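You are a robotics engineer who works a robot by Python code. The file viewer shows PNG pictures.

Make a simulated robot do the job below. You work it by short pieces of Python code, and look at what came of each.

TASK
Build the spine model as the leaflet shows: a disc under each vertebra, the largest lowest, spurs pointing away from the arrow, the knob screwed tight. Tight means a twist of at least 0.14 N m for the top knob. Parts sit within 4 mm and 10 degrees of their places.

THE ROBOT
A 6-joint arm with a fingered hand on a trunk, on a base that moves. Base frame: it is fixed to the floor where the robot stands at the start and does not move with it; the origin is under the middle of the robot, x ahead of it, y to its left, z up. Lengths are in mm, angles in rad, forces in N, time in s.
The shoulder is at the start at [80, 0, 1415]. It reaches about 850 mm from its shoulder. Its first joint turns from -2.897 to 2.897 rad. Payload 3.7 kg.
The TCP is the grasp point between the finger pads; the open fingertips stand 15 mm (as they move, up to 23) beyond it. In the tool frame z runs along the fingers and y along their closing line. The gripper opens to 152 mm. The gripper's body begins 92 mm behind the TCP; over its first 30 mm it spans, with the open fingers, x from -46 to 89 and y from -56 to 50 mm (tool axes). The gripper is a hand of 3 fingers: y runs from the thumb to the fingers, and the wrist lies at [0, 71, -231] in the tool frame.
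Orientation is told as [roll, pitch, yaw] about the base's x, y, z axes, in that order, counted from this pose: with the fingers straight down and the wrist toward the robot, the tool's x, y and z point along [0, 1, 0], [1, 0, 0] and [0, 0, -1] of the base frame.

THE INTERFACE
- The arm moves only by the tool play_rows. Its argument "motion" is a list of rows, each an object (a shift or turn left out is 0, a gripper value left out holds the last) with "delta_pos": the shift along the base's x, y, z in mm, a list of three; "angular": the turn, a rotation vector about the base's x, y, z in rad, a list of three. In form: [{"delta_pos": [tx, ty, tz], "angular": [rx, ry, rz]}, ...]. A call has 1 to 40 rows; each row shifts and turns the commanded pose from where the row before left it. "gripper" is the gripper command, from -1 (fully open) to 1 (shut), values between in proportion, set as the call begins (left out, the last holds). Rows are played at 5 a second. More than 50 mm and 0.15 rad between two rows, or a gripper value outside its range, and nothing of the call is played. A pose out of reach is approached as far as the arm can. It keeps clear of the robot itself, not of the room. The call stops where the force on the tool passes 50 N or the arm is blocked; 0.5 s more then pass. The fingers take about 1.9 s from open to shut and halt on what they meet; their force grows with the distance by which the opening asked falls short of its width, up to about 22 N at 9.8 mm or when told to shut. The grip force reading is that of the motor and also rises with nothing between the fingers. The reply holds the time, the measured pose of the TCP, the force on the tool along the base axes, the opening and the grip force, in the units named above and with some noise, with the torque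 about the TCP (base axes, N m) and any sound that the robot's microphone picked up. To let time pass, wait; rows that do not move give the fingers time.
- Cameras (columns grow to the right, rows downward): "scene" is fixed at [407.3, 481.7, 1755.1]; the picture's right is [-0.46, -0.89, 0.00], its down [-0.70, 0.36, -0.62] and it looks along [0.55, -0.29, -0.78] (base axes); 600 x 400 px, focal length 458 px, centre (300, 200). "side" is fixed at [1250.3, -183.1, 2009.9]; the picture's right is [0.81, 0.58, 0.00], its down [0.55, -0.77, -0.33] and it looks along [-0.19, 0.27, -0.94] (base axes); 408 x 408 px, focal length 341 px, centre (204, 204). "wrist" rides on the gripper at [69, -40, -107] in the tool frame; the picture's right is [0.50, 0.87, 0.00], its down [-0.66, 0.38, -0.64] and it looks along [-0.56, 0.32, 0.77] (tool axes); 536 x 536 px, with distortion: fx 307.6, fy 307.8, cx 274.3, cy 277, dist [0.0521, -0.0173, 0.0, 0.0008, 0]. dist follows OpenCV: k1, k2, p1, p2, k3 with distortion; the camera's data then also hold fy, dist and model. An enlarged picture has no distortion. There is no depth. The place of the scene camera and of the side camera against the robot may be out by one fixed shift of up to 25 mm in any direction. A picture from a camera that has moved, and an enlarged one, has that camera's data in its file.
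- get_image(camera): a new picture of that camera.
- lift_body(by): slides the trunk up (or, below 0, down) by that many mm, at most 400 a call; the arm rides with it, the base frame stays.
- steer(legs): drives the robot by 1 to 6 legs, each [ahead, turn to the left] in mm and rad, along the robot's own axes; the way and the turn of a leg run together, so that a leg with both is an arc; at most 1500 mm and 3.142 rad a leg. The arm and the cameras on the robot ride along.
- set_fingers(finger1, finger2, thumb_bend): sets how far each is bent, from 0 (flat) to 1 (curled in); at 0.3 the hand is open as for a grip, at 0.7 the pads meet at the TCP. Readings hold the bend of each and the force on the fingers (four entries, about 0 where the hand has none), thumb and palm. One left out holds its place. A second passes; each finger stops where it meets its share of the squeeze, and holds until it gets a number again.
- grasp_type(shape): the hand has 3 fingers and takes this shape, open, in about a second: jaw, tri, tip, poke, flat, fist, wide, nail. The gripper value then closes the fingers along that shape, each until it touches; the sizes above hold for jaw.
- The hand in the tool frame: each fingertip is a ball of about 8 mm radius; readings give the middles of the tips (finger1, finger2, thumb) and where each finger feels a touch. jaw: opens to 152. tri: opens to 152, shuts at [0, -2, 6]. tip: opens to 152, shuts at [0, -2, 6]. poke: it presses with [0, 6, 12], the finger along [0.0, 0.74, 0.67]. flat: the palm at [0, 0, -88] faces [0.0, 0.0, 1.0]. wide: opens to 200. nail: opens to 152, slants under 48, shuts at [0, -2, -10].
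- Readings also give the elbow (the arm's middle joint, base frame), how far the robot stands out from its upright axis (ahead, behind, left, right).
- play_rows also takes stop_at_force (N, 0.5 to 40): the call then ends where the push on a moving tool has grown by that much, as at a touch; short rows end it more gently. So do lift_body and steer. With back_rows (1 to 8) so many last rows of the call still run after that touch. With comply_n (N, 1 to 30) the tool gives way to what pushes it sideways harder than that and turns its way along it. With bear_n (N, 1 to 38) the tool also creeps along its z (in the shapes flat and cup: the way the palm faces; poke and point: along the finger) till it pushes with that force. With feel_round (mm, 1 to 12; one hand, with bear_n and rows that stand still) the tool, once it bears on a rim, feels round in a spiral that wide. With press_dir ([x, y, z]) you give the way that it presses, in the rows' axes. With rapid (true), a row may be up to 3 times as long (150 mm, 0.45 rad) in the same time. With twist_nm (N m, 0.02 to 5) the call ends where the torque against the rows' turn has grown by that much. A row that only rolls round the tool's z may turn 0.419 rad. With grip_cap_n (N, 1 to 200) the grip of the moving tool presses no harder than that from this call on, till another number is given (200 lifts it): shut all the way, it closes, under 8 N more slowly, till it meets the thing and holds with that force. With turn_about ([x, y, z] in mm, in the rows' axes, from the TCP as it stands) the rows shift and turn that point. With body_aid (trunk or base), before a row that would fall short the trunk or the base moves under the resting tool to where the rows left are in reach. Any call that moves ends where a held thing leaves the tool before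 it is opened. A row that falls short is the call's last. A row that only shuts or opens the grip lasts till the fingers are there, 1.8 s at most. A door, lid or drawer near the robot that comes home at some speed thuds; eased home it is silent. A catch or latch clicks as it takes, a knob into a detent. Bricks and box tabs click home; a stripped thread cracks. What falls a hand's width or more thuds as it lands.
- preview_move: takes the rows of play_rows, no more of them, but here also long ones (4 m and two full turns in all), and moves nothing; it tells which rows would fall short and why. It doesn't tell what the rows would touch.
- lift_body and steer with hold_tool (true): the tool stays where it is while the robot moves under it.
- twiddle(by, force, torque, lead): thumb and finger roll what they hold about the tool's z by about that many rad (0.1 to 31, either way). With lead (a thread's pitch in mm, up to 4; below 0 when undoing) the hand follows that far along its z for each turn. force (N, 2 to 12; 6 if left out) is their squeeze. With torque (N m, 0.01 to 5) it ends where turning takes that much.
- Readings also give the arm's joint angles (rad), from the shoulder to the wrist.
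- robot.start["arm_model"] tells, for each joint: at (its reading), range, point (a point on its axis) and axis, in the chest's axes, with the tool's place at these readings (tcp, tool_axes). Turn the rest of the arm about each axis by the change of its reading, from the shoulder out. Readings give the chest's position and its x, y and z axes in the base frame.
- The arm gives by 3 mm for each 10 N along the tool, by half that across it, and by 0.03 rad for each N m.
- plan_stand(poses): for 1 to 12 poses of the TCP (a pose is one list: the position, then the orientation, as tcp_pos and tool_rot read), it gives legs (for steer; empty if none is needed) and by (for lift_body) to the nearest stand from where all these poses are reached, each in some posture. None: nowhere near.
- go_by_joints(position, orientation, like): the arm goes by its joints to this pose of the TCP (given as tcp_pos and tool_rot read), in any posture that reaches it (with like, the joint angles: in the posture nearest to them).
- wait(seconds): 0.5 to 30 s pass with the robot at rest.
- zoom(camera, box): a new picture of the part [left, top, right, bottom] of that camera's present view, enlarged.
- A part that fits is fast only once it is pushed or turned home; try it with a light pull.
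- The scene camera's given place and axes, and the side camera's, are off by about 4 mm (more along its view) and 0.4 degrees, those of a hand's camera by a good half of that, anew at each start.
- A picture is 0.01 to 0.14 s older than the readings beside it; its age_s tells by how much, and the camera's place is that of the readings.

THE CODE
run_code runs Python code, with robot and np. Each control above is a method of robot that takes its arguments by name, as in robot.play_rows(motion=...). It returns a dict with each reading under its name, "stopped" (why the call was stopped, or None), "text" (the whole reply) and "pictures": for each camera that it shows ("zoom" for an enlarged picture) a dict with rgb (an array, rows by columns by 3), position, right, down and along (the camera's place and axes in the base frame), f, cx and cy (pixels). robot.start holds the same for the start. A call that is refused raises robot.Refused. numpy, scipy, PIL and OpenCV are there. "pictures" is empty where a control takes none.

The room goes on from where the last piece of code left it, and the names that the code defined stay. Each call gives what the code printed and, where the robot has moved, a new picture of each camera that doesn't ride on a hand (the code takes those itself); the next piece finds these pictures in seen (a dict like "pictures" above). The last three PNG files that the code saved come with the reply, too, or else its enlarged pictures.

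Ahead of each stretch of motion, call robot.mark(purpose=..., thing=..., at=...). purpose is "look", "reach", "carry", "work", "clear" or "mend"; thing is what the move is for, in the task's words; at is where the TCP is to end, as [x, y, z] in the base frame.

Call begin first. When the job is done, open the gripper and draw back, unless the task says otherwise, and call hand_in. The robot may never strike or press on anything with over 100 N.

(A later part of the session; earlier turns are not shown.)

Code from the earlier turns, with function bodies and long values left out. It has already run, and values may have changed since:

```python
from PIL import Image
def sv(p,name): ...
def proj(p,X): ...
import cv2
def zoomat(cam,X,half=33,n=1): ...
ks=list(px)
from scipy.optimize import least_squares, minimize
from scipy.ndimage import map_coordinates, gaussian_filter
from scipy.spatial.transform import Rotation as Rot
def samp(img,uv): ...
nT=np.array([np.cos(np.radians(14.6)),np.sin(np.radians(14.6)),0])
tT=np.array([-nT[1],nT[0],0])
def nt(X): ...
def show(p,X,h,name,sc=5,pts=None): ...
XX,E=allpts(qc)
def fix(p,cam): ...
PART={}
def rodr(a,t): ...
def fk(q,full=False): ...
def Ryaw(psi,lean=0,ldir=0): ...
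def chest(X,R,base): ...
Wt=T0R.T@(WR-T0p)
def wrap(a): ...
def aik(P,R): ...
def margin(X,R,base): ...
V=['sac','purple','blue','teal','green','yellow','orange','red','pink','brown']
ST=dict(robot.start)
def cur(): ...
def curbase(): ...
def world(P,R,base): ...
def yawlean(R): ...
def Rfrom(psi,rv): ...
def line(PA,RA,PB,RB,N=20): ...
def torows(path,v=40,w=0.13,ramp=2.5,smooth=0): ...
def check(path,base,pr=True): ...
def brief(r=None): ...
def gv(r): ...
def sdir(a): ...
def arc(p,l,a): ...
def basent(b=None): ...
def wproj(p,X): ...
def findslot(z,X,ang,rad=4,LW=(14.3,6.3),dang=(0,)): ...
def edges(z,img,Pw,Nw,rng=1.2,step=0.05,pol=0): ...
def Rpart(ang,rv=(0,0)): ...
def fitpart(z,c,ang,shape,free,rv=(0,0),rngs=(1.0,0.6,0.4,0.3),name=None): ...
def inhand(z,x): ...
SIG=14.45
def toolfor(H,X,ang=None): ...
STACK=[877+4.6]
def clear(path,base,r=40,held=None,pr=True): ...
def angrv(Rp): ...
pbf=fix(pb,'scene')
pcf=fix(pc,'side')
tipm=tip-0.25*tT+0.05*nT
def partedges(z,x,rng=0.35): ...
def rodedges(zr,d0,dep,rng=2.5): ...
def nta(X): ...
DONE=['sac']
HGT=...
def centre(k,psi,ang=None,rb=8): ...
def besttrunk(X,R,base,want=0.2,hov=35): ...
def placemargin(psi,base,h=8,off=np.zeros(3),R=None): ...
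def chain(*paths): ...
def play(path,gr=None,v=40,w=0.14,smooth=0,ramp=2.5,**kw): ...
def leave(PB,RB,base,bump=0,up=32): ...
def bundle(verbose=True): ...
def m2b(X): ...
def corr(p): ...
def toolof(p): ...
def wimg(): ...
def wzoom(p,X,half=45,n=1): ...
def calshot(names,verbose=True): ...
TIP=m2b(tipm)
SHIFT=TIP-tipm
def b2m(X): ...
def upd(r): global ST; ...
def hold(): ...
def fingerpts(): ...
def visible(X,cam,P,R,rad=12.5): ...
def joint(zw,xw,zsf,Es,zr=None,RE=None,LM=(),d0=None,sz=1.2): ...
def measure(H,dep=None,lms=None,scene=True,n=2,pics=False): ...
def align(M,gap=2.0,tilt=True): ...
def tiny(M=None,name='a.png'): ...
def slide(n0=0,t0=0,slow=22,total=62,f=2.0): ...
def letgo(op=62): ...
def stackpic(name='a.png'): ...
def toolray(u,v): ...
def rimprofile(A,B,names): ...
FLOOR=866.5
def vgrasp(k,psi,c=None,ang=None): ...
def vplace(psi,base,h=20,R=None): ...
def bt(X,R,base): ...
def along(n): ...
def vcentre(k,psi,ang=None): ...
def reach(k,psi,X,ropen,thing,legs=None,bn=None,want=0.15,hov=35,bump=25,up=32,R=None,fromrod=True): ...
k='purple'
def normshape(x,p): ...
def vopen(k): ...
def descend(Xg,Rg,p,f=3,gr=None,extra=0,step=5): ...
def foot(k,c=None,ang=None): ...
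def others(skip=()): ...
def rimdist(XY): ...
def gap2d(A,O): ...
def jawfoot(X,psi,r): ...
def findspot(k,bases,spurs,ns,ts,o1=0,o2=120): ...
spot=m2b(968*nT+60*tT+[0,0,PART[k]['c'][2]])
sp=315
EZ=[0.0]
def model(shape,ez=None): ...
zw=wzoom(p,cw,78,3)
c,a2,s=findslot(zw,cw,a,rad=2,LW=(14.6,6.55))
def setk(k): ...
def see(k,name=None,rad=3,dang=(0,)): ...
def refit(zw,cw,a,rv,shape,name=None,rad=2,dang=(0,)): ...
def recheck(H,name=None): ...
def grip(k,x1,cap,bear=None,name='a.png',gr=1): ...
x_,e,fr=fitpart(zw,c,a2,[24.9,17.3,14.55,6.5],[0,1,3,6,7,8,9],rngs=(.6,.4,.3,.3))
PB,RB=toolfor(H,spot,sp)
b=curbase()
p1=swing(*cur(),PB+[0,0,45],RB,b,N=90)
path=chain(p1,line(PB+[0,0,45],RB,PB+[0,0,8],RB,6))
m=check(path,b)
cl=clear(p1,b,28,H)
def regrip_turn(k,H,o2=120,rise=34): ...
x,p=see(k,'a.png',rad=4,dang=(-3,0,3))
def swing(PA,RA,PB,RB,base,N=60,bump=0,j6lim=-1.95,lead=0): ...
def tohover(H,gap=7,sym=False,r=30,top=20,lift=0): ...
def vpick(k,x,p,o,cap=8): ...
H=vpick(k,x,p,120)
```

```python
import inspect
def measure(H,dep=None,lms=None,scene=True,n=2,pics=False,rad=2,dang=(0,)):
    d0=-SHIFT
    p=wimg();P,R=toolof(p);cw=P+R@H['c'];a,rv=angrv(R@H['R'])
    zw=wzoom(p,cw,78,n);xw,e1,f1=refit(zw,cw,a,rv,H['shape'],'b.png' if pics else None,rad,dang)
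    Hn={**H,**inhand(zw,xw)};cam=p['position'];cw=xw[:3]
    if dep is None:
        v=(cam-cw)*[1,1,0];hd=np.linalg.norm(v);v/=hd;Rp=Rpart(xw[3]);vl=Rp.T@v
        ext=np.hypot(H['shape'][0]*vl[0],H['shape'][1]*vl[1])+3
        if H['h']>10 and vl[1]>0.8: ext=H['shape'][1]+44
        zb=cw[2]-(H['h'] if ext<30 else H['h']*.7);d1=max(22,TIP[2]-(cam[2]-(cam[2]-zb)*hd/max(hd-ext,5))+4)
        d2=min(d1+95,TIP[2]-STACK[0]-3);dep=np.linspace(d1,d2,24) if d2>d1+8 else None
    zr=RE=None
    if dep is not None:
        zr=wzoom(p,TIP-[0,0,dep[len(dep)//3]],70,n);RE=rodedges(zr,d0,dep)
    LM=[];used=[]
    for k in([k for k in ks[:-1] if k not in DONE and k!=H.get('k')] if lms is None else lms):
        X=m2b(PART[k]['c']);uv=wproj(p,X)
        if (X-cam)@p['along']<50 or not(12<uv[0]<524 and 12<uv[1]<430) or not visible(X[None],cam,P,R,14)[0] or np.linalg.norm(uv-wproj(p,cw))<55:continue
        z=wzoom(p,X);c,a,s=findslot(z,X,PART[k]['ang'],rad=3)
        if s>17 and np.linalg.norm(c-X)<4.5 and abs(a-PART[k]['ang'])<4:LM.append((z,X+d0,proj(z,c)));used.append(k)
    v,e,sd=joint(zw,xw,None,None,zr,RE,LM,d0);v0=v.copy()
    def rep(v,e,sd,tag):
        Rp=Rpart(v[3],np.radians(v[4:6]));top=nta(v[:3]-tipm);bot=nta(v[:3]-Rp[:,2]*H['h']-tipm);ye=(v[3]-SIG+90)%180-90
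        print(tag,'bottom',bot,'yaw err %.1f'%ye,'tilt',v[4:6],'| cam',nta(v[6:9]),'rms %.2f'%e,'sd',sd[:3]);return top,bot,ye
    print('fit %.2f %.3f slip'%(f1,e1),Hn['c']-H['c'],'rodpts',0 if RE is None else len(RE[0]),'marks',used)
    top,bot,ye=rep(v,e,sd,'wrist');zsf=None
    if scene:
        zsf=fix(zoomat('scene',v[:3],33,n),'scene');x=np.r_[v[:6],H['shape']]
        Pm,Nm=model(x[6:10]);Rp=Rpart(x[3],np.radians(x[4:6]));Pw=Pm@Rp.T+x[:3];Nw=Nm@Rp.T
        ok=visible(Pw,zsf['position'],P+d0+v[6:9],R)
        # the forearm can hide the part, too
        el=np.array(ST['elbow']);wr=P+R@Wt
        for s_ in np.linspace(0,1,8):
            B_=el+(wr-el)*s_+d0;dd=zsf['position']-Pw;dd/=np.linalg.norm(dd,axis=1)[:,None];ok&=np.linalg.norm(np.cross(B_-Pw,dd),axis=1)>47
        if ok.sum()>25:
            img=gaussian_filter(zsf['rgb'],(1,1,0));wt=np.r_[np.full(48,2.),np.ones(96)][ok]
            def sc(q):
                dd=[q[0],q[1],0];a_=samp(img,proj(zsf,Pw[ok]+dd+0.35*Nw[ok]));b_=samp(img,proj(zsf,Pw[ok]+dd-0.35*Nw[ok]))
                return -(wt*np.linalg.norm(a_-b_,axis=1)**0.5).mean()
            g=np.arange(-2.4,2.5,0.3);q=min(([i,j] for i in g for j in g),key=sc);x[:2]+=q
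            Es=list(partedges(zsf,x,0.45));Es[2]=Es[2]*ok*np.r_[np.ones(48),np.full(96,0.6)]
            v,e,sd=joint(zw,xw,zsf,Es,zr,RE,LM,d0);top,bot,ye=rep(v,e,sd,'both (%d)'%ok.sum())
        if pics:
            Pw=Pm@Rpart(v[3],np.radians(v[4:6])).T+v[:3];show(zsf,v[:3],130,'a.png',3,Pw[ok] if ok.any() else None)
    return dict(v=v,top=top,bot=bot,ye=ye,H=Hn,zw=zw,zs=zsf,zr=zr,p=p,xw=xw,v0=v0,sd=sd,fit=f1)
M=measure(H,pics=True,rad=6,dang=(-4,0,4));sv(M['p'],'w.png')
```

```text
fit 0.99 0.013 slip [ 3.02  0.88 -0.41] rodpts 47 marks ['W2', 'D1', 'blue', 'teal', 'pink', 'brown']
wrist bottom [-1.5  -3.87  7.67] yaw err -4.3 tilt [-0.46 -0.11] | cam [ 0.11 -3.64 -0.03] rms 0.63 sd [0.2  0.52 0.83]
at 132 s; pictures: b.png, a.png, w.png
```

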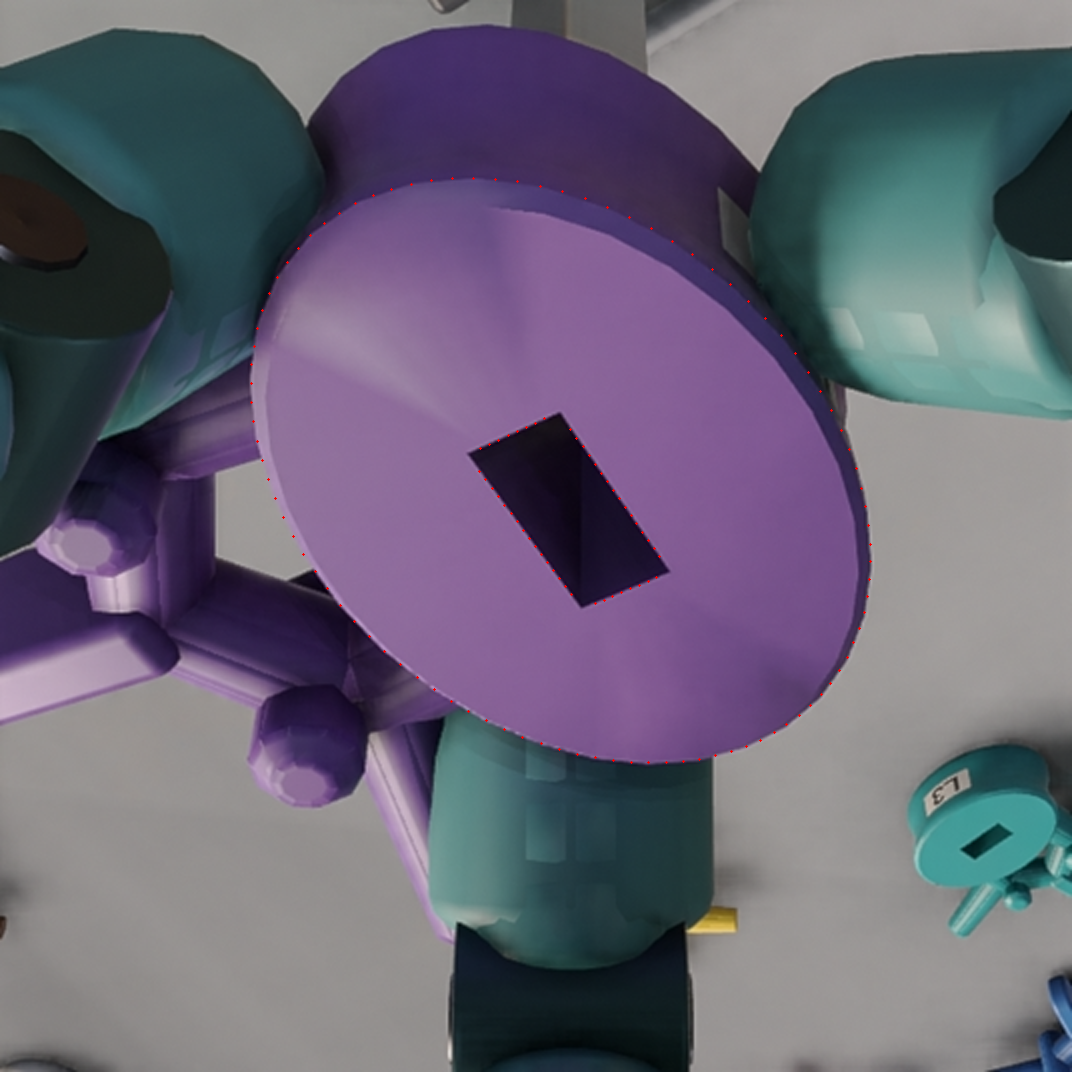

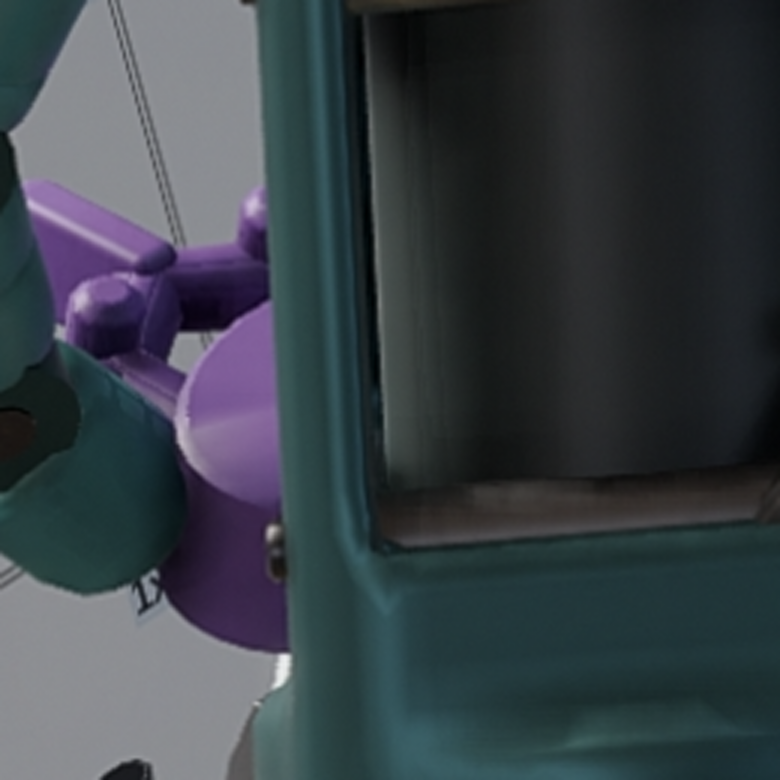

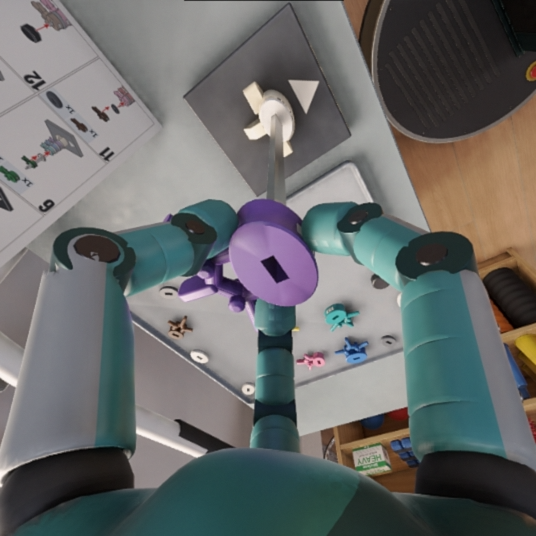

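```python
def tripts(T):
    Pp=[];Nn=[];c=T.mean(0)
    for i in range(3):
        a,b=T[i],T[(i+1)%3];d=(b-a)/np.linalg.norm(b-a);nn=np.array([d[1],-d[0],0]);nn*=np.sign(nn@(a-c))
        for s in np.linspace(.1,.9,14):Pp.append(a+(b-a)*s);Nn.append(nn)
    return np.array(Pp),np.array(Nn)
def triedge(z,T,rng):
    img=gaussian_filter(np.asarray(z['rgb'],np.float32),(1,1,0));Pp,Nn=tripts(T);off,g=edges(z,img,Pp,Nn,rng,rng/20,pol=-1)
    uv=proj(z,Pp+off[:,None]*Nn);tu=proj(z,Pp+0.1*np.cross(Nn,[0,0,1]))-proj(z,Pp);nu=np.c_[-tu[:,1],tu[:,0]];nu/=np.linalg.norm(nu,axis=1)[:,None]
    return uv,nu,np.sqrt(np.clip(g/np.percentile(g,60),0,1))*np.linalg.norm(T[0]-z['position'])/z['f']
T=XX[23:26].copy()
for it in range(3):
    Es_=[(z,triedge(z,T,1.2)) for z in(pbf,pcf)]
    mk=lambda v:np.c_[v[:6].reshape(3,2),np.full(3,v[6])]
    s=least_squares(lambda v:np.concatenate([((proj(z,tripts(mk(v))[0])-E[0])*E[1]).sum(1)*E[2] for z,E in Es_]),np.r_[T[:,:2].ravel(),T[0,2]],loss='cauchy',f_scale=0.1);T=mk(s.x)
print(T,np.array([nta(t-tipm) for t in T]),np.median(np.abs(s.fun)));ARROW=T
def findarrow(p):
    Tb=ARROW+SHIFT;c=Tb.mean(0);uv=wproj(p,c)
    if not(20<uv[0]<516 and 20<uv[1]<430):return None
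    z=wzoom(p,c,45,2);img=gaussian_filter(z['rgb'],(1.5,1.5,0));Pp,Nn=tripts(Tb)
    def sc(q):
        d=[q[0],q[1],0];g=(samp(img,proj(z,Pp+d-0.6*Nn))-samp(img,proj(z,Pp+d+0.6*Nn))).sum(1);return -np.mean(np.sign(g)*np.abs(g)**.5)
    g=np.arange(-5,5.1,.5);q=np.array(min(([i,j] for i in g for j in g),key=sc),float);best=-sc(q)
    for it in range(2):
        E=triedge(z,Tb+[*q,0],0.8);s=least_squares(lambda v:((proj(z,Pp+[*v,0])-E[0])*E[1]).sum(1)*E[2],q,loss='cauchy',f_scale=0.1);q=s.x
    if best<7 or (np.abs(s.fun)<0.25).mean()<0.6:return None
    return (z,ARROW.mean(0),proj(z,c+[*q,0])),q
src=None
print(findarrow(M['p'])[1])
_joint=joint
def joint(zw,xw,zsf,Es,zr=None,RE=None,LM=(),d0=None,sz=1.5):
    if ARW[0] is not None: LM=list(LM)+[ARW[0][0]]*2
    return _joint(zw,xw,zsf,Es,zr,RE,LM,d0,sz)
ARW=[None];_measure=measure
def measure(H,**kw):
    ARW[0]=findarrow(wimg());M=_measure(H,**kw);print('   arrow',None if ARW[0] is None else ARW[0][1]);return M
M=measure(M['H']);print(M['v'][9:]);tiny()
```

```text
[[885.33  -4.31 877.67]
 [908.11  22.56 877.67]
 [918.16 -17.02 877.67]] [[ -57.33   -0.04 -280.59]
 [ -28.56   20.29 -280.59]
 [ -28.7   -20.54 -280.59]] 0.057199772503461255
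[-2.07  1.6 ]
fit 0.98 0.017 slip [-0.05  0.03  0.09] rodpts 46 marks ['W2', 'D1', 'blue', 'teal', 'pink', 'brown']
wrist bottom [-1.1  -3.28  6.91] yaw err -4.1 tilt [-0.35 -0.36] | cam [ 0.32 -3.15 -0.73] rms 0.72 sd [0.18 0.45 0.93]
   arrow [-2.07  1.6 ]
[ 0.19 -0.04 -0.11]
at 132 s; pictures: a.png
```

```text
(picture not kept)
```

```python
def alignloop(M,tol=0.35,nmax=3):
    for i,gap in enumerate((2.5,1.2,0.8)[:nmax]):
        if i and abs(M['bot'][0])<tol and abs(M['bot'][1])<1.2 and abs(M['ye'])<1.2:break
        r=align(M,gap=min(gap,M['bot'][2]));M=measure(M['H'])
        if r['stopped']:break
    return M
M=alignloop(M);tiny(M)
```

```text
fit 0.99 0.018 slip [ 0.01  0.02 -0.02] rodpts 47 marks ['W1', 'W2', 'D1', 'blue', 'teal', 'brown']
wrist bottom [-0.04 -0.23  3.25] yaw err 0.3 tilt [-0.56 -0.04] | cam [ 0.72 -2.2  -0.61] rms 0.74 sd [0.13 0.38 0.79]
   arrow [-1.66  1.25]
at 133 s; pictures: scene, side, a.png
```

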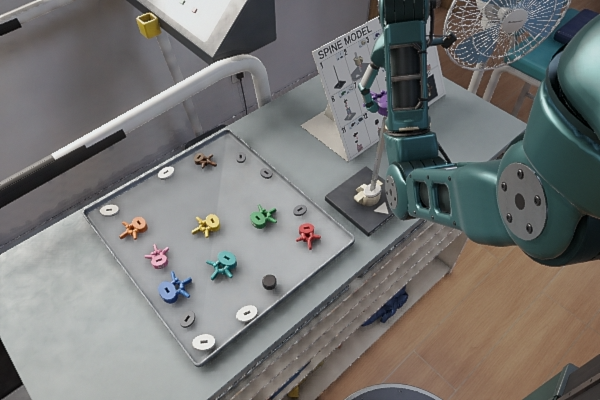

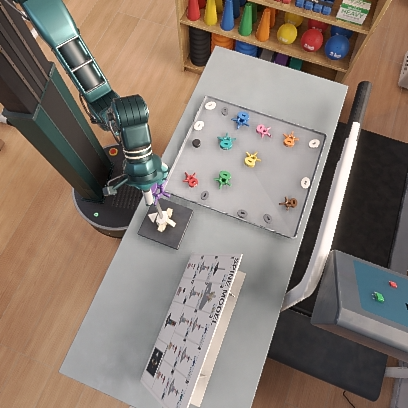

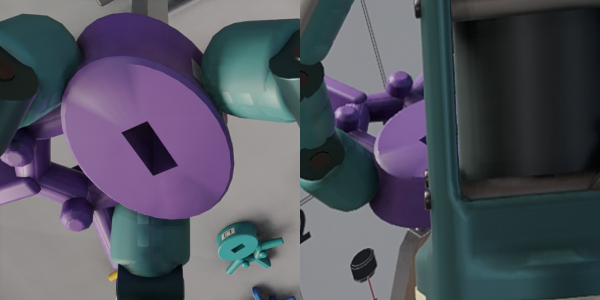

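```python
r=slide(0,0,slow=24,total=64,f=3);hold();M=measure(M['H'],scene=False);tiny(M)
```

```text
t 137.4 stop None tcp [ 940.9   -3.8 1120.9] psi 135.2 lean [-0.77  0.12] F [-0.9, 1.9, 0.5] w 34.5 gf 8.1 ff [6.7, 9.0, 0.1, 0.0, 6.7, 0.1] q [0.757, 0.487, 0.0, 1.855, -0.319, -1.695, -2.805] chest [435.3, 131.4, 1477.9]
went down 62.1
   w 34.5 ff [6.7, 9.0, 0.1, 0.0, 6.7, 0.1] tips [[20.0, 10.7, 6.2], [-24.5, 13.3, 6.1], [-0.3, -25.7, 5.3]] touch [[13.7, 8.9, 5.7], [-20.1, 12.6, 6.0], [1.0, -21.0, 6.1]]
fit 0.97 0.020 slip [-0.24  0.45  0.54] rodpts 48 marks ['W1', 'W2', 'D1', 'blue', 'teal']
wrist bottom [  1.06   1.03 -60.15] yaw err 1.1 tilt [ 0.69 -0.73] | cam [ 1.34 -1.36  0.29] rms 0.85 sd [0.13 0.32 0.84]
   arrow [-1.99  0.66]
at 137 s; pictures: scene, side, a.png
```

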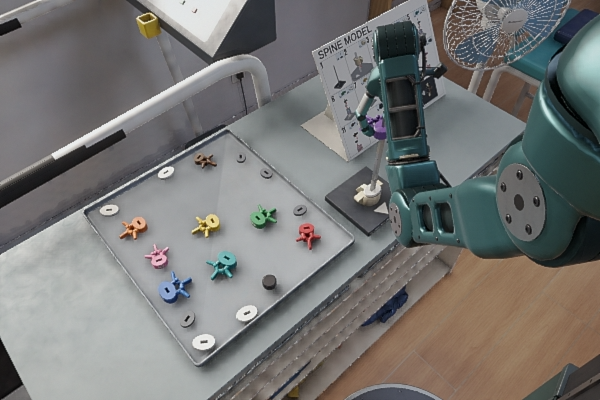

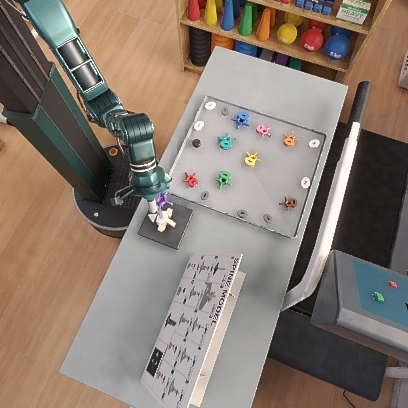

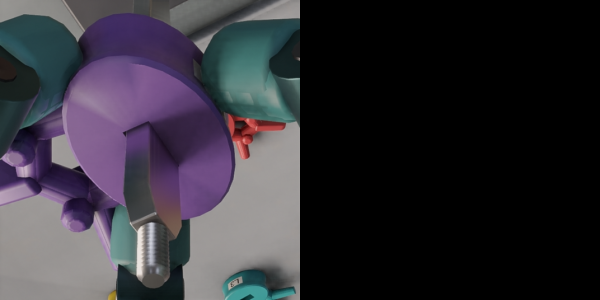

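```python
def release(k,shape,thing):
    robot.mark(purpose='clear',thing=thing,at=np.round(np.r_[cur()[0][:2],TIP[2]+32]).tolist())
    upd(robot.grasp_type(shape=shape));brief();DONE.append(k);STACK[0]+=HGT[k]
release('purple','nail','purple vertebra');z2=stackpic()
def nailgap(X,psi,r,O,lift=0):
    g=1e9
    for e,rad,bot in((0,9,0),(10,10,4),(21,10,8),(28,10,20),(33,10,32)):
        C=np.array([[*(X[:2]+(r+e)*sdir(psi+o)[:2]),rad] for o in(60,-60,180)]);bot+=lift
        Os=O[O[:,3]+4*(O[:,3]>10)+1>bot]
        if len(Os):g=min(g,gap2d(C,Os))
        if bot<13:g=min(g,(rimdist(C[:,:2])-(rad if bot<5 else 8)).min())
    return g
def ropen(k): return 32. if k[0]=='W' else 28.5
def plandisc(k,base,psis=range(60,320,5),dn=range(-40,61,10),dt=range(-60,61,10),need=4,top=10):
    O=others([k]);c0=m2b(PART[k]['c']);ang=PART[k]['ang'];res=[]
    for psi in psis:
        pl=max((placemargin((psi-ang+SIG+o)%360,base,h=-14)[0],(psi-ang+SIG+o)%360) for o in(0,180))
        if pl[0]<0.07:continue
        off,_=centre(k,psi)
        for d,i,j in sorted((np.hypot(i,j),i,j) for i in dn for j in dt):
            c=c0+i*nT+j*tT
            if nailgap(c+off,psi,ropen(k),O)<need:continue
            if d>0 and min(min(gap2d(foot(k,c0+(c-c0)*s),O),nailgap(c0+(c-c0)*s,psi,12,O,8)) for s in(0,.33,.66,1))<3:continue
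            if d>0 and (rimdist(foot(k,c)[:,:2])-foot(k,c)[:,2]).min()<3:continue
            m,z=max((min(margin(np.r_[X[:2],zz],Ryaw(psi),(*base[:3],z))[0] for X,zz in((c0,873),(c0,905),(c,863))),z) for z in range(1476,1140,-30))
            if m>0.04:res.append((round(d),psi,i,j,round(m,2),z,round(pl[1]),round(pl[0],2),round(nailgap(c+off,psi,ropen(k),O),1)))
            break
    return res
for kk in('W4','W5'):
    print(kk)
    for r_ in plandisc(kk,along(410)[1],dn=range(0,61,10)):print('  ',[float(v) for v in r_])
```

```text
t 138.3 stop None tcp [ 941.5   -6.3 1119.9] psi 135.1 lean [-0.81  0.08] F [-0.4, 0.7, -0.3] w 142.3 gf 0.0 ff [0.1, 0.0, 0.1, 0.0, 0.1, 0.1] q [0.759, 0.487, 0.0, 1.855, -0.321, -1.693, -2.805] chest [436.1, 130.0, 1478.3]
  >> heard: thud
W4
   [20.0, 195.0, 20.0, 0.0, 0.33, 1476.0, 211.0, 0.12, 5.5]
W5
   [50.0, 165.0, 30.0, -40.0, 0.53, 1416.0, 203.0, 0.16, 5.2]
   [50.0, 285.0, 30.0, -40.0, 0.5, 1416.0, 143.0, 0.11, 5.2]
at 138 s; pictures: scene, side, a.png
```

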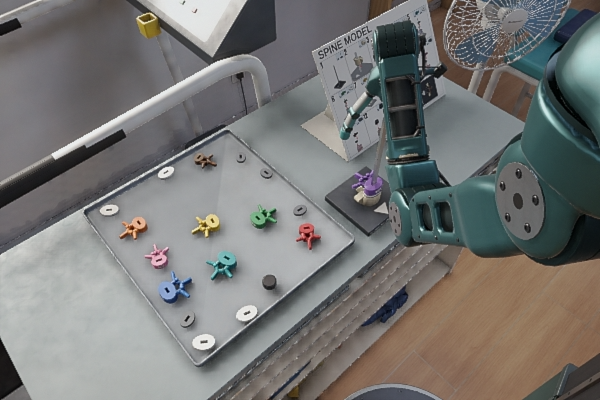

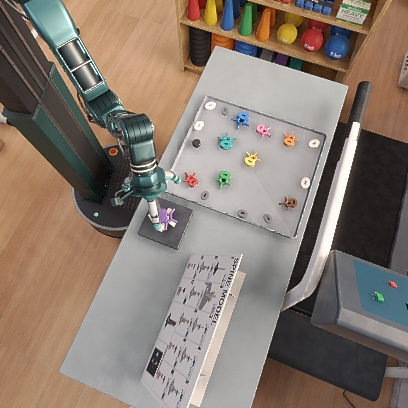

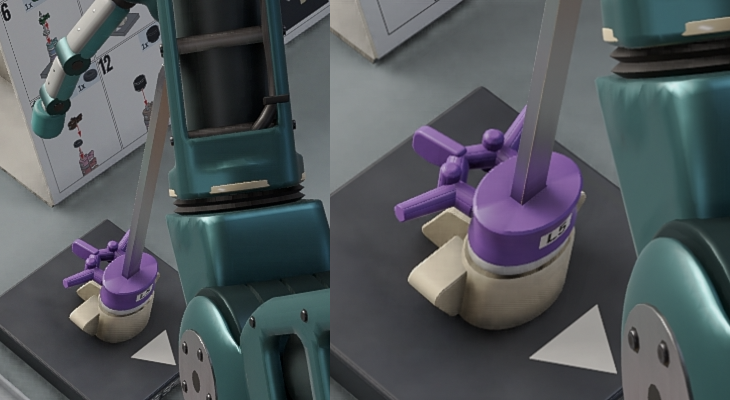

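```python
k='W4';L,bn=along(410);psi1,psi2=128,195;c0=m2b(PART[k]['c']);dv=24*nT-2*tT;O=others([k]);a0=PART[k]['ang']
for s in np.linspace(0,1,6):
    ps=psi1+(psi2-psi1)*s**1.5;F=foot(k,c0+dv*s,a0+ps-psi1)
    print(round(ps),'fingers %.1f disc-rim %.1f'%(nailgap(c0+dv*s,ps,13,O,8),(rimdist(F[:,:2])-F[:,2]).min()),'m %.2f'%margin(np.r_[(c0+dv*s)[:2],872],Ryaw(ps),(*bn[:3],1396))[0])
off,_=centre(k,psi2,a0+psi2-psi1);print(nailgap(c0+dv+off,psi2,32,O),placemargin(psi2-(a0+psi2-psi1)+SIG,bn,h=-14)[0])
```

```text
128 fingers -8.0 disc-rim 6.1 m 0.24
134 fingers -3.4 disc-rim 11.3 m 0.30
145 fingers 1.8 disc-rim 16.3 m 0.42
159 fingers 8.3 disc-rim 20.6 m 0.56
176 fingers 16.7 disc-rim 23.9 m 0.63
195 fingers 19.7 disc-rim 26.7 m 0.25
10.045963154086614 0.09744996240656523
at 138 s; pictures: none, as the robot has not moved
```

```python
def plandisc(k,base,psis=range(60,320,5),dn=range(-60,61,10),dt=range(-60,61,10),need=5,pm=0.1):
    O=others([k]);c0=m2b(PART[k]['c']);ang=PART[k]['ang'];res=[]
    for psi in psis:
        pl=max((placemargin((psi-ang+SIG+o)%360,base,h=-14)+((psi-ang+SIG+o)%360,) for o in(0,180)),key=lambda v:v[0])
        if pl[0]<pm:continue
        off,_=centre(k,psi)
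        for d,i,j in sorted((np.hypot(i,j),i,j) for i in dn for j in dt):
            c=c0+i*nT+j*tT
            if nailgap(c+off,psi,ropen(k),O)<(need if d else 2):continue
            p1=psi
            if d>0:
                if min(gap2d(foot(k,c0+(c-c0)*s),O) for s in(0,.33,.66,1))<4 or (rimdist(foot(k,c)[:,:2])-foot(k,c)[:,2]).min()<3:continue
                p1=next((psi+e for e in(0,10,-10,20,-20,30,-30,40,-40,50,-50,60,-60) if min(nailgap(c0+(c-c0)*s,psi+e,13,O,8) for s in(0,.33,.66,1))>4),None)
                if p1 is None:continue
            m,z=max((min(margin(np.r_[X[:2],zz],Ryaw(ps),(*base[:3],z))[0] for X,zz,ps in((c0,873,p1),(c0,905,p1),(c,863,psi))),z) for z in range(1476,1140,-30))
            q=margin(np.r_[c[:2],863],Ryaw(psi),(*base[:3],z))[1]
            if m>0.04:print('  %s pick psi %d%s drag(%d,%d) at psi %d  margin %.2f@%d gap %.1f | place %d%s %.2f'%(k,psi,'AB'[int(q[6]>0)],i,j,p1,m,z,nailgap(c+off,psi,ropen(k),O),pl[2],'AB'[int(pl[1][6]>0)],pl[0]))
            break
for kk in('W4','W5'):plandisc(kk,bn,dn=range(0,61,10))
```

```text
W5 pick psi 165A drag(30,-40) at psi 185  margin 0.61@1386 gap 5.2 | place 203B 0.16
  W5 pick psi 285B drag(30,-40) at psi 305  margin 0.36@1416 gap 5.2 | place 143A 0.11
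at 138 s; pictures: none, as the robot has not moved
```

```python
def traymap(extra=(),name='a.png',s=2):
    n=np.arange(840,1380,1/s)[::-1];t=np.arange(-140,330,1/s)[::-1];Tt,Nn=np.meshgrid(t,n)
    X=Nn[...,None]*nT+Tt[...,None]*tT+[0,0,870]
    z=fix(robot.zoom(camera='side',box=[155,80,335,260])['pictures']['zoom'],'side')
    im=samp(z['rgb'].astype(np.float32),proj(z,X)).clip(0,255).astype(np.uint8).copy()
    def circ(C,col):
        for c in C:
            m=nt(b2m(np.r_[c[:2],870]));cv2.circle(im,(int((t[0]-m[1])*s),int((n[0]-m[0])*s)),int(c[2]*s),col,1)
    circ(others(),(255,255,0))
    for C,col in extra:circ(C,col)
    Image.fromarray(im).save(name)
def nailfoot(X,psi,r): return np.array([[*(X[:2]+(r+e)*sdir(psi+o)[:2]),rad] for o in(60,-60,180) for e,rad in((0,9),(10,10),(21,10),(28,10))])
O=others(['W4']);best=[]
for psi in(110,115,120,125):
    off,_=centre('W4',psi)
    g,i,j=max((nailgap(c0+i*nT+j*tT+off,psi,32,O),i,j) for i in range(20,70,4) for j in range(-40,50,4));print(psi,round(g,1),i,j,placemargin(psi+16.5,bn,h=-14)[0]);best.append((psi,c0+i*nT+j*tT+off))
print([(ps,round(nailgap(c0,ps,11,O,8),1)) for ps in range(165,225,10)])
traymap([(nailfoot(best[2][1],120,32),(255,0,0)),(nailfoot(c0,195,11),(0,0,255))])
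```

```text
110 13.3 48 4 0.17959763537348694
115 15.2 48 0 0.19700158148138658
120 14.2 48 -4 0.20164227312341287
125 13.9 52 -16 0.13635784102896586
[(165, np.float64(-3.3)), (175, np.float64(-1.2)), (185, np.float64(1.4)), (195, np.float64(4.2)), (205, np.float64(1.2)), (215, np.float64(-1.4))]
at 138 s; pictures: a.png
```

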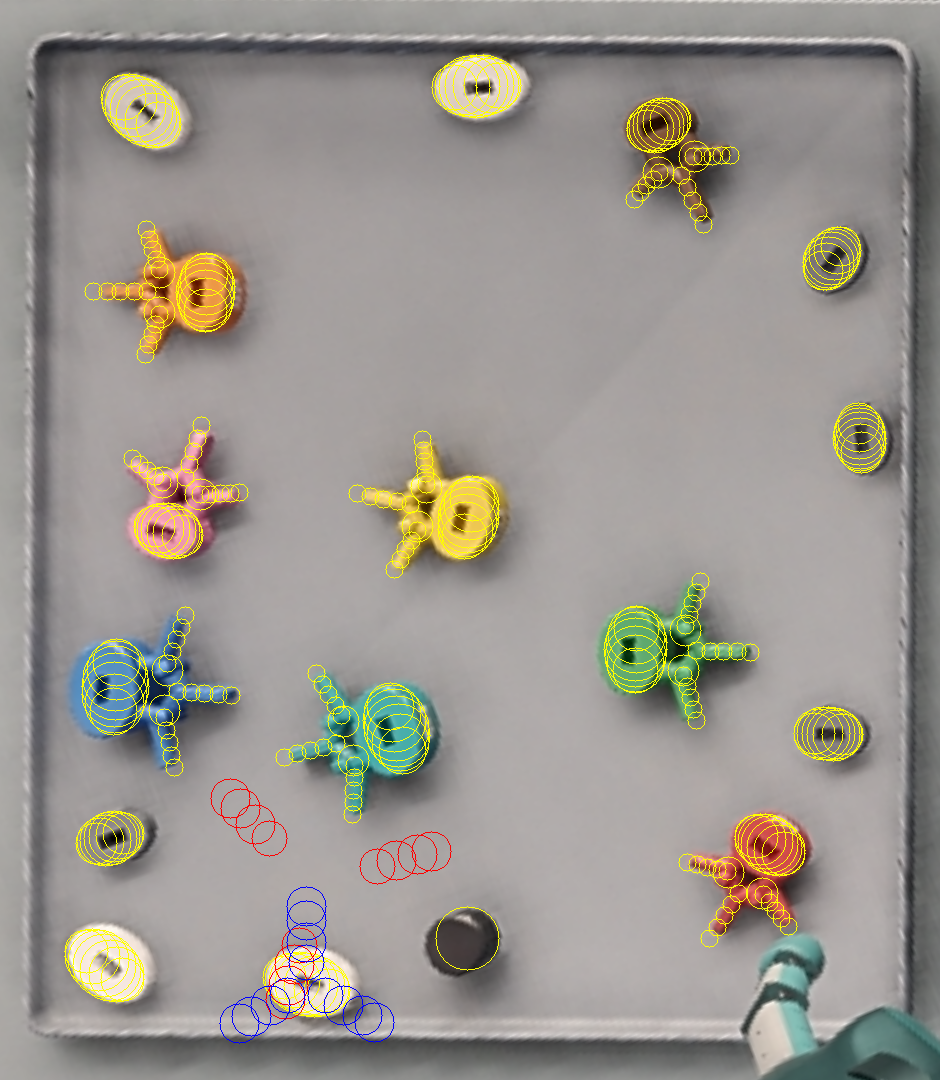

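```python
k='W4';psi1,psi2=192,118;dv=48*nT
Xd=np.r_[(c0+2*nT)[:2],872.]
def commontrunk(poses,base,want=0.2):
    best=(-9,0)
    for z in np.arange(1476,1120,-10):
        m=min(margin(X,Ryaw(ps),(*base[:3],z))[0] for X,ps in poses)
        if m>=want:return m,z
        if m>best[0]:best=(m,z)
    return best
def reach(k,psi,X,ropen,thing,legs=None,bn=None,want=0.15,hov=35,bump=10,up=32,R=None,fromrod=True,zt=None,rclear=None):
    b=curbase();bn=b if bn is None else bn;R=Ryaw(psi) if R is None else R
    if zt is None:m,zt=besttrunk(X,R,bn,want,hov);print('pick margin %.2f trunk %d'%(m,zt));assert m>0.03
    PB,RB=world(*chest(X+[0,0,hov],R,(*bn[:3],zt)),b);P,Rr=cur();P1=np.r_[P[:2],max(P[2],TIP[2]+up)] if fromrod else P
    rnow=8+ST['grip_width']/2;rmid=max(ropen,min(rnow,55))
    for ld,bp in((0,bump),(-.5,bump),(-.9,bump),(-.9,bump+20),(-1,bump+45),(-1,bump+80)):
        p2=swing(P1,Rr,PB,RB,b,N=90,bump=bp,lead=ld);path=chain(line(P,Rr,P1,Rr,12),p2) if fromrod else p2
        cl=clear(p2,b,ropen,pr=False);c3=clear(p2,b,rmid,pr=False);cl={q:min(cl[q],c3[q]) for q in cl}
        if cl['rod']>10 and cl['stack']>10 and cl['floor']>min(24,hov-15):break
    m=check(path,b);print(ld,bp,{k:round(float(v)) for k,v in cl.items() if v<1e8})
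    assert m>0.0 and cl['rod']>8 and cl['stack']>8 and cl['leaf']>30 and cl['floor']>min(20,hov-16)
    if legs:
        pp=[];p0=np.array(b[:3]);Pc,Rc=chest(PB,RB,b)
        for l,a in legs:
            for s in np.linspace(0,1,8):
                bb=(*arc(p0,l*s,a*s),b[3]);pp.append(clear([world(Pc,Rc,bb)],bb,ropen,pr=False));assert basent(bb)[0]<535
            p0=arc(p0,l,a)
        c2={k:round(min(q[k] for q in pp)) for k in pp[0]};print('drive',c2);assert min(c2.values())>15 and np.abs(p0-bn[:3]).max()<1
    robot.mark(purpose='reach',thing=thing,at=np.round(X).tolist())
    r=play(path,gr=gv(ropen),smooth=1);assert r['stopped'] is None
    if legs:
        r=upd(robot.steer(legs=legs));print('base',basent(),r['stopped']);assert r['stopped'] is None
    dz=float(min(zt-curbase()[3],0))
    if dz<-5:r=upd(robot.lift_body(by=dz));brief()
    print('hover error',cur()[0]-X-[0,0,hov],'base',basent(),'margin %.2f'%margin(X,R,curbase())[0])
m,zt=commontrunk([(Xd,psi1),(Xd+[0,0,30],psi1),(Xd+dv,psi1),(Xd+dv+[0,0,22],psi2),(Xd+dv-[0,0,10],psi2)],bn);print(m,zt)
reach(k,psi1,Xd,12,'white disc',legs=[[float(L),0]],bn=bn,zt=zt,hov=30)
x,p=see(k,'a.png');sv(p,'w.png')
```

```text
0.2460157573307322 1426
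margin min 0.104 end 0.332, max joint step 0.02, max lean 0.8, zmin 954 q end [-0.2   0.18  1.66 -0.31 -1.21 -2.67]
0 10 {'rod': 11, 'leaf': 196, 'rail': 334, 'floor': 73, 'stack': 186}
drive {'rod': 304, 'leaf': 416, 'rail': 377, 'floor': 73, 'stack': 296}
t 142.5 stop None tcp [856.5 403.8 956.7] psi -168.2 lean [-0.32 -0.13] F [0.3, 0.0, -0.5] w 8.1 gf 0.1 ff [0.1, 0.0, 0.0, 0.0, 0.0, 0.0] q [-0.213, 0.188, 0.0, 1.655, -0.319, -1.216, -2.662] chest [433.6, 130.9, 1478.4]
base [403.93   6.7   26.48] None
t 145.2 stop None tcp [816.8 381.8 904.9] psi -168.2 lean [-0.27 -0.11] F [-0.5, 0.8, 0.3] w 8.1 gf 0.1 ff [0.0, 0.0, 0.1, 0.0, 0.1, 0.0] q [-0.211, 0.185, 0.0, 1.658, -0.318, -1.218, -2.662] chest [393.7, 109.6, 1426.7]
hover error [0.09 0.94 2.9 ] base [408.61   6.82  26.48] margin 0.37
W4 seen [0.42 0.88 0.  ] ang 0.1 shape [21.7  15.23 14.46  6.48] score 25 fit 0.94
at 145 s; pictures: scene, side, a.png, w.png
```

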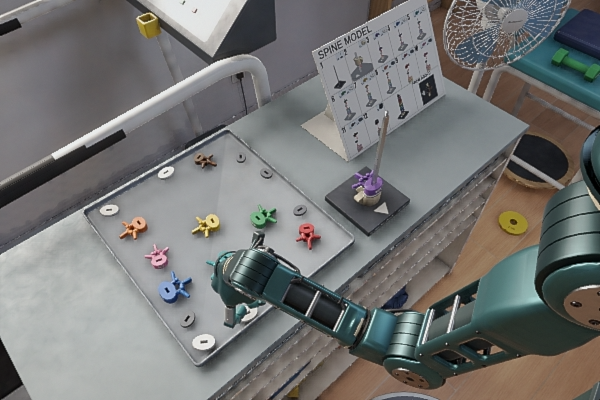

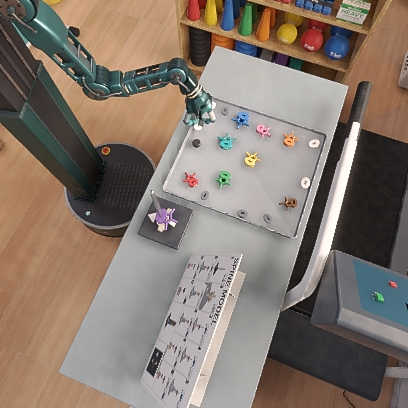

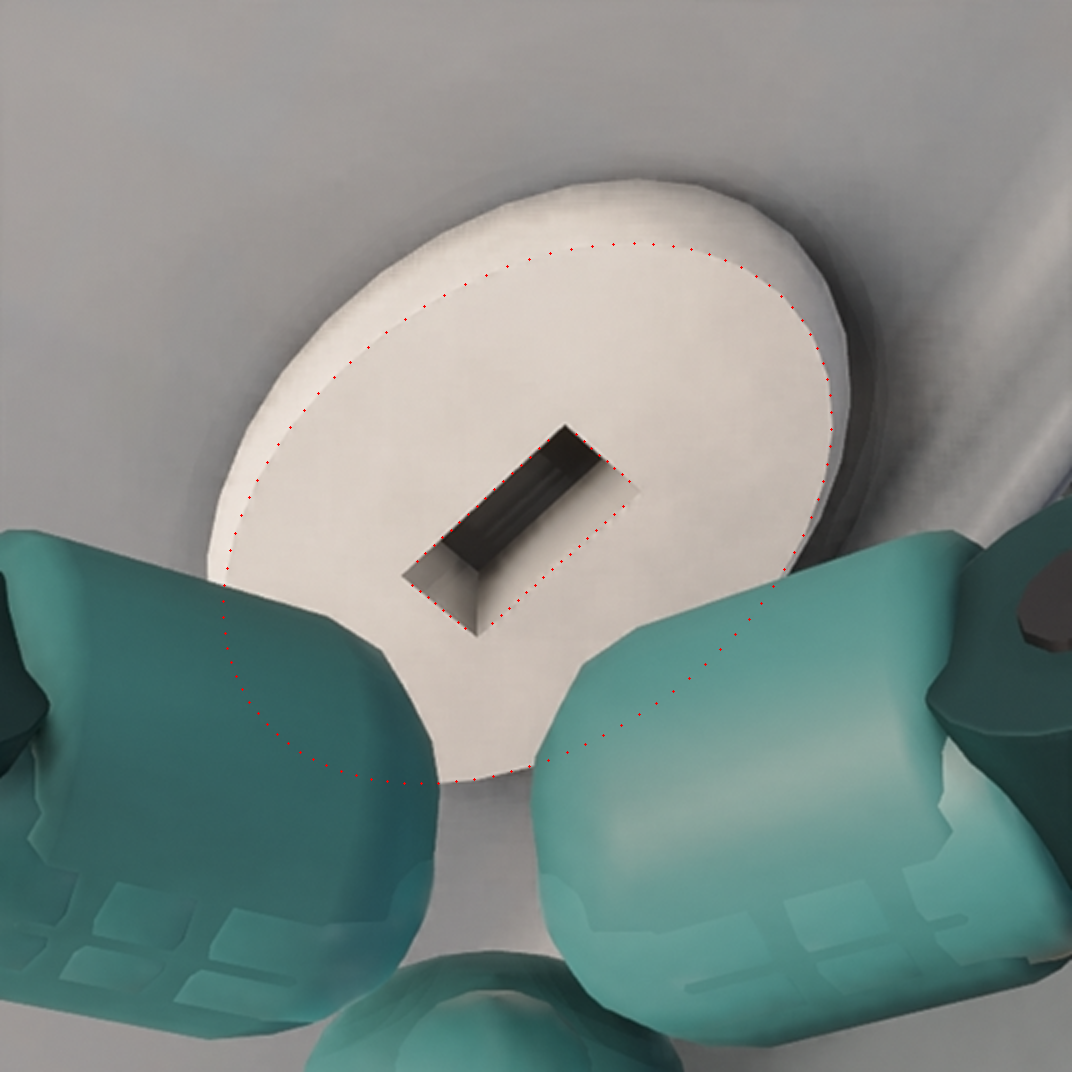

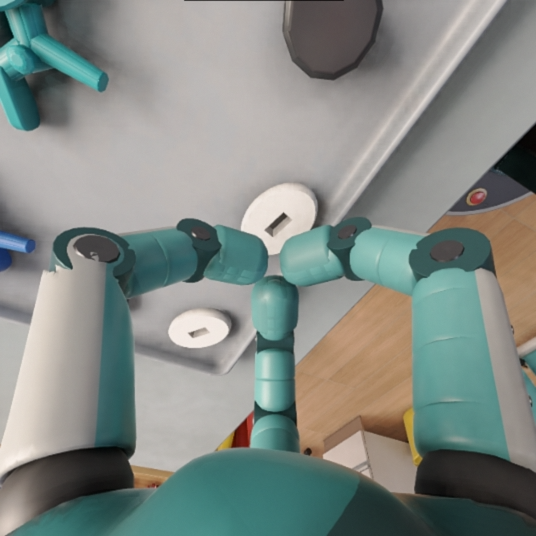

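```python
def drag(k,x,p,Xtouch,R,dv,bear=2.5):
    r=descend(Xtouch,R,p,f=2,extra=5,step=4);hold();assert r['stopped'] and abs(cur()[0][2]-Xtouch[2])<3.5
    P0=cur()[0];robot.mark(purpose='work',thing=('white' if k[0]=='W' else 'dark')+' disc (slide it clear of the rim)',at=np.round(P0+dv).tolist())
    n=int(np.ceil(np.linalg.norm(dv)/9))+1;w=np.r_[.5,np.ones(n-2),.5];w/=w.sum()
    r=upd(robot.play_rows(motion=[dict(delta_pos=(dv*f).tolist()) for f in w],bear_n=bear));brief();hold();d=(cur()[0]-P0)*[1,1,0];print('hand went',nt(d))
    PART[k]['c']=np.r_[b2m(x[:3]+d)[:2],PART[k]['c'][2]]
drag(k,x,p,np.r_[(x[:3]+2*nT)[:2],872],Ryaw(psi1),dv)
sv(wimg(),'w.png')
```

```text
t 147.7 stop stopped in row 9: the force on the tool changed by as much as was asked; the commanded pose now lies on the row's line, as far along as the tool got tcp [816.2 381.8 870.9] psi -168.2 lean [-0.29 -0.  ] F [-0.1, -0.5, -0.1] w 8.0 gf 0.0 ff [0.1, 0.2, 0.0, 0.0, 0.4, 0.0] q [-0.208, 0.176, 0.0, 1.546, -0.332, -1.103, -2.623] chest [394.6, 109.7, 1426.4]
   w 8.0 ff [0.1, 0.2, 0.0, 0.0, 0.4, 0.0] tips [[10.4, 6.3, -10.5], [-10.3, 5.7, -9.8], [-0.1, -12.1, -9.9]] touch [None, None, [-0.6, -11.7, -1.4]]
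t 149.5 stop None tcp [863.9 393.  870.6] psi -168.2 lean [-0.27 -0.11] F [0.4, -1.0, 2.7] w 8.6 gf 0.0 ff [1.0, 1.2, 0.0, 0.0, 0.5, 0.1] q [-0.157, 0.316, 0.0, 1.344, -0.311, -1.026, -2.655] chest [394.3, 109.5, 1426.5]
   w 8.6 ff [1.0, 1.2, 0.0, 0.0, 0.5, 0.1] tips [[11.3, 5.4, -10.0], [-11.3, 5.9, -10.0], [-0.1, -12.1, -9.9]] touch [[11.4, 6.2, -2.1], [-10.7, 6.1, -2.1], [-1.8, -6.8, -2.3]]
hand went [48.98 -1.19 -0.  ]
at 150 s; pictures: scene, side, w.png
```

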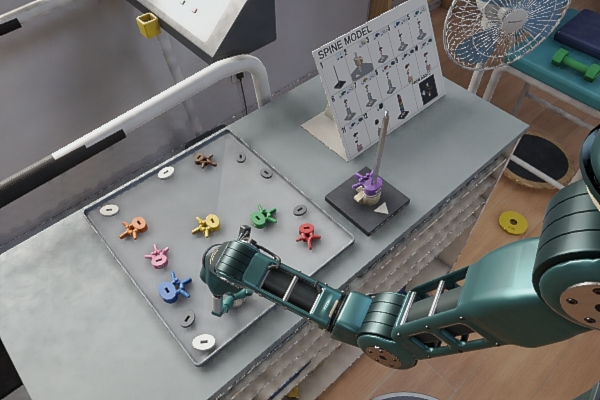

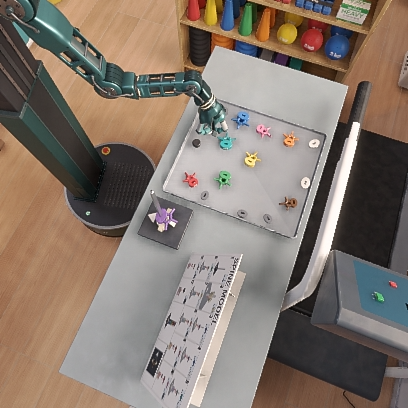

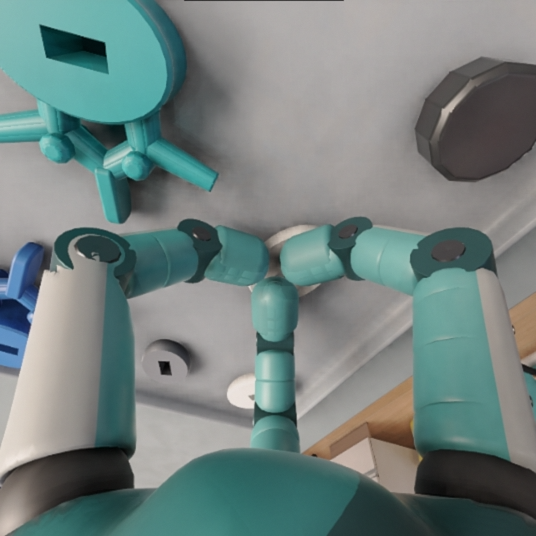

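```python
def afterdrag(k,psi2,rise=26,extra=np.zeros(3)):
    P,R=cur();off,_=centre(k,psi2);X=np.r_[(m2b(PART[k]['c'])+off+extra)[:2],P[2]+rise];b=curbase()
    robot.mark(purpose='reach',thing=('white' if k[0]=='W' else 'dark')+' disc',at=np.round(np.r_[X[:2],863]).tolist())
    upd(robot.play_rows(motion=[dict(delta_pos=[0,0,5.])]))
    P,R=cur();P1=P+[0,0,rise*.5]
    path=chain(line(P,R,P1,R,4),swing(P1,R,X,Ryaw(psi2),b,N=40));assert check(path,b)>0.02
    play(path,gr=gv(ropen(k)),ramp=1.5,smooth=1)
afterdrag(k,psi2);hold()
x,p=see(k,'a.png',rad=12,dang=(-20,-10,0,10,20));sv(p,'w.png')
```

```text
margin min 0.299 end 0.299, max joint step 0.04, max lean 0.3, zmin 874 q end [-0.24  0.59  0.99 -0.69 -1.71 -1.41]
t 153.2 stop None tcp [865.8 393.  897.7] psi 118.3 lean [0.02 0.08] F [-0.1, 0.4, 0.7] w 48.8 gf 0.1 ff [0.0, 0.0, 0.0, 0.0, 0.0, 0.1] q [-0.239, 0.579, 0.0, 1.0, -0.688, -1.71, -1.414] chest [394.5, 109.7, 1426.5]
   w 48.8 ff [0.0, 0.0, 0.0, 0.0, 0.0, 0.1] tips [[29.1, 16.6, -9.2], [-28.4, 15.6, -10.3], [0.0, -32.5, -9.9]] touch None
W4 seen [-6.92 -1.2   0.  ] ang 0.3 shape [21.71 15.26 14.47  6.5 ] score 36 fit 0.95
at 153 s; pictures: scene, side, a.png, w.png
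```

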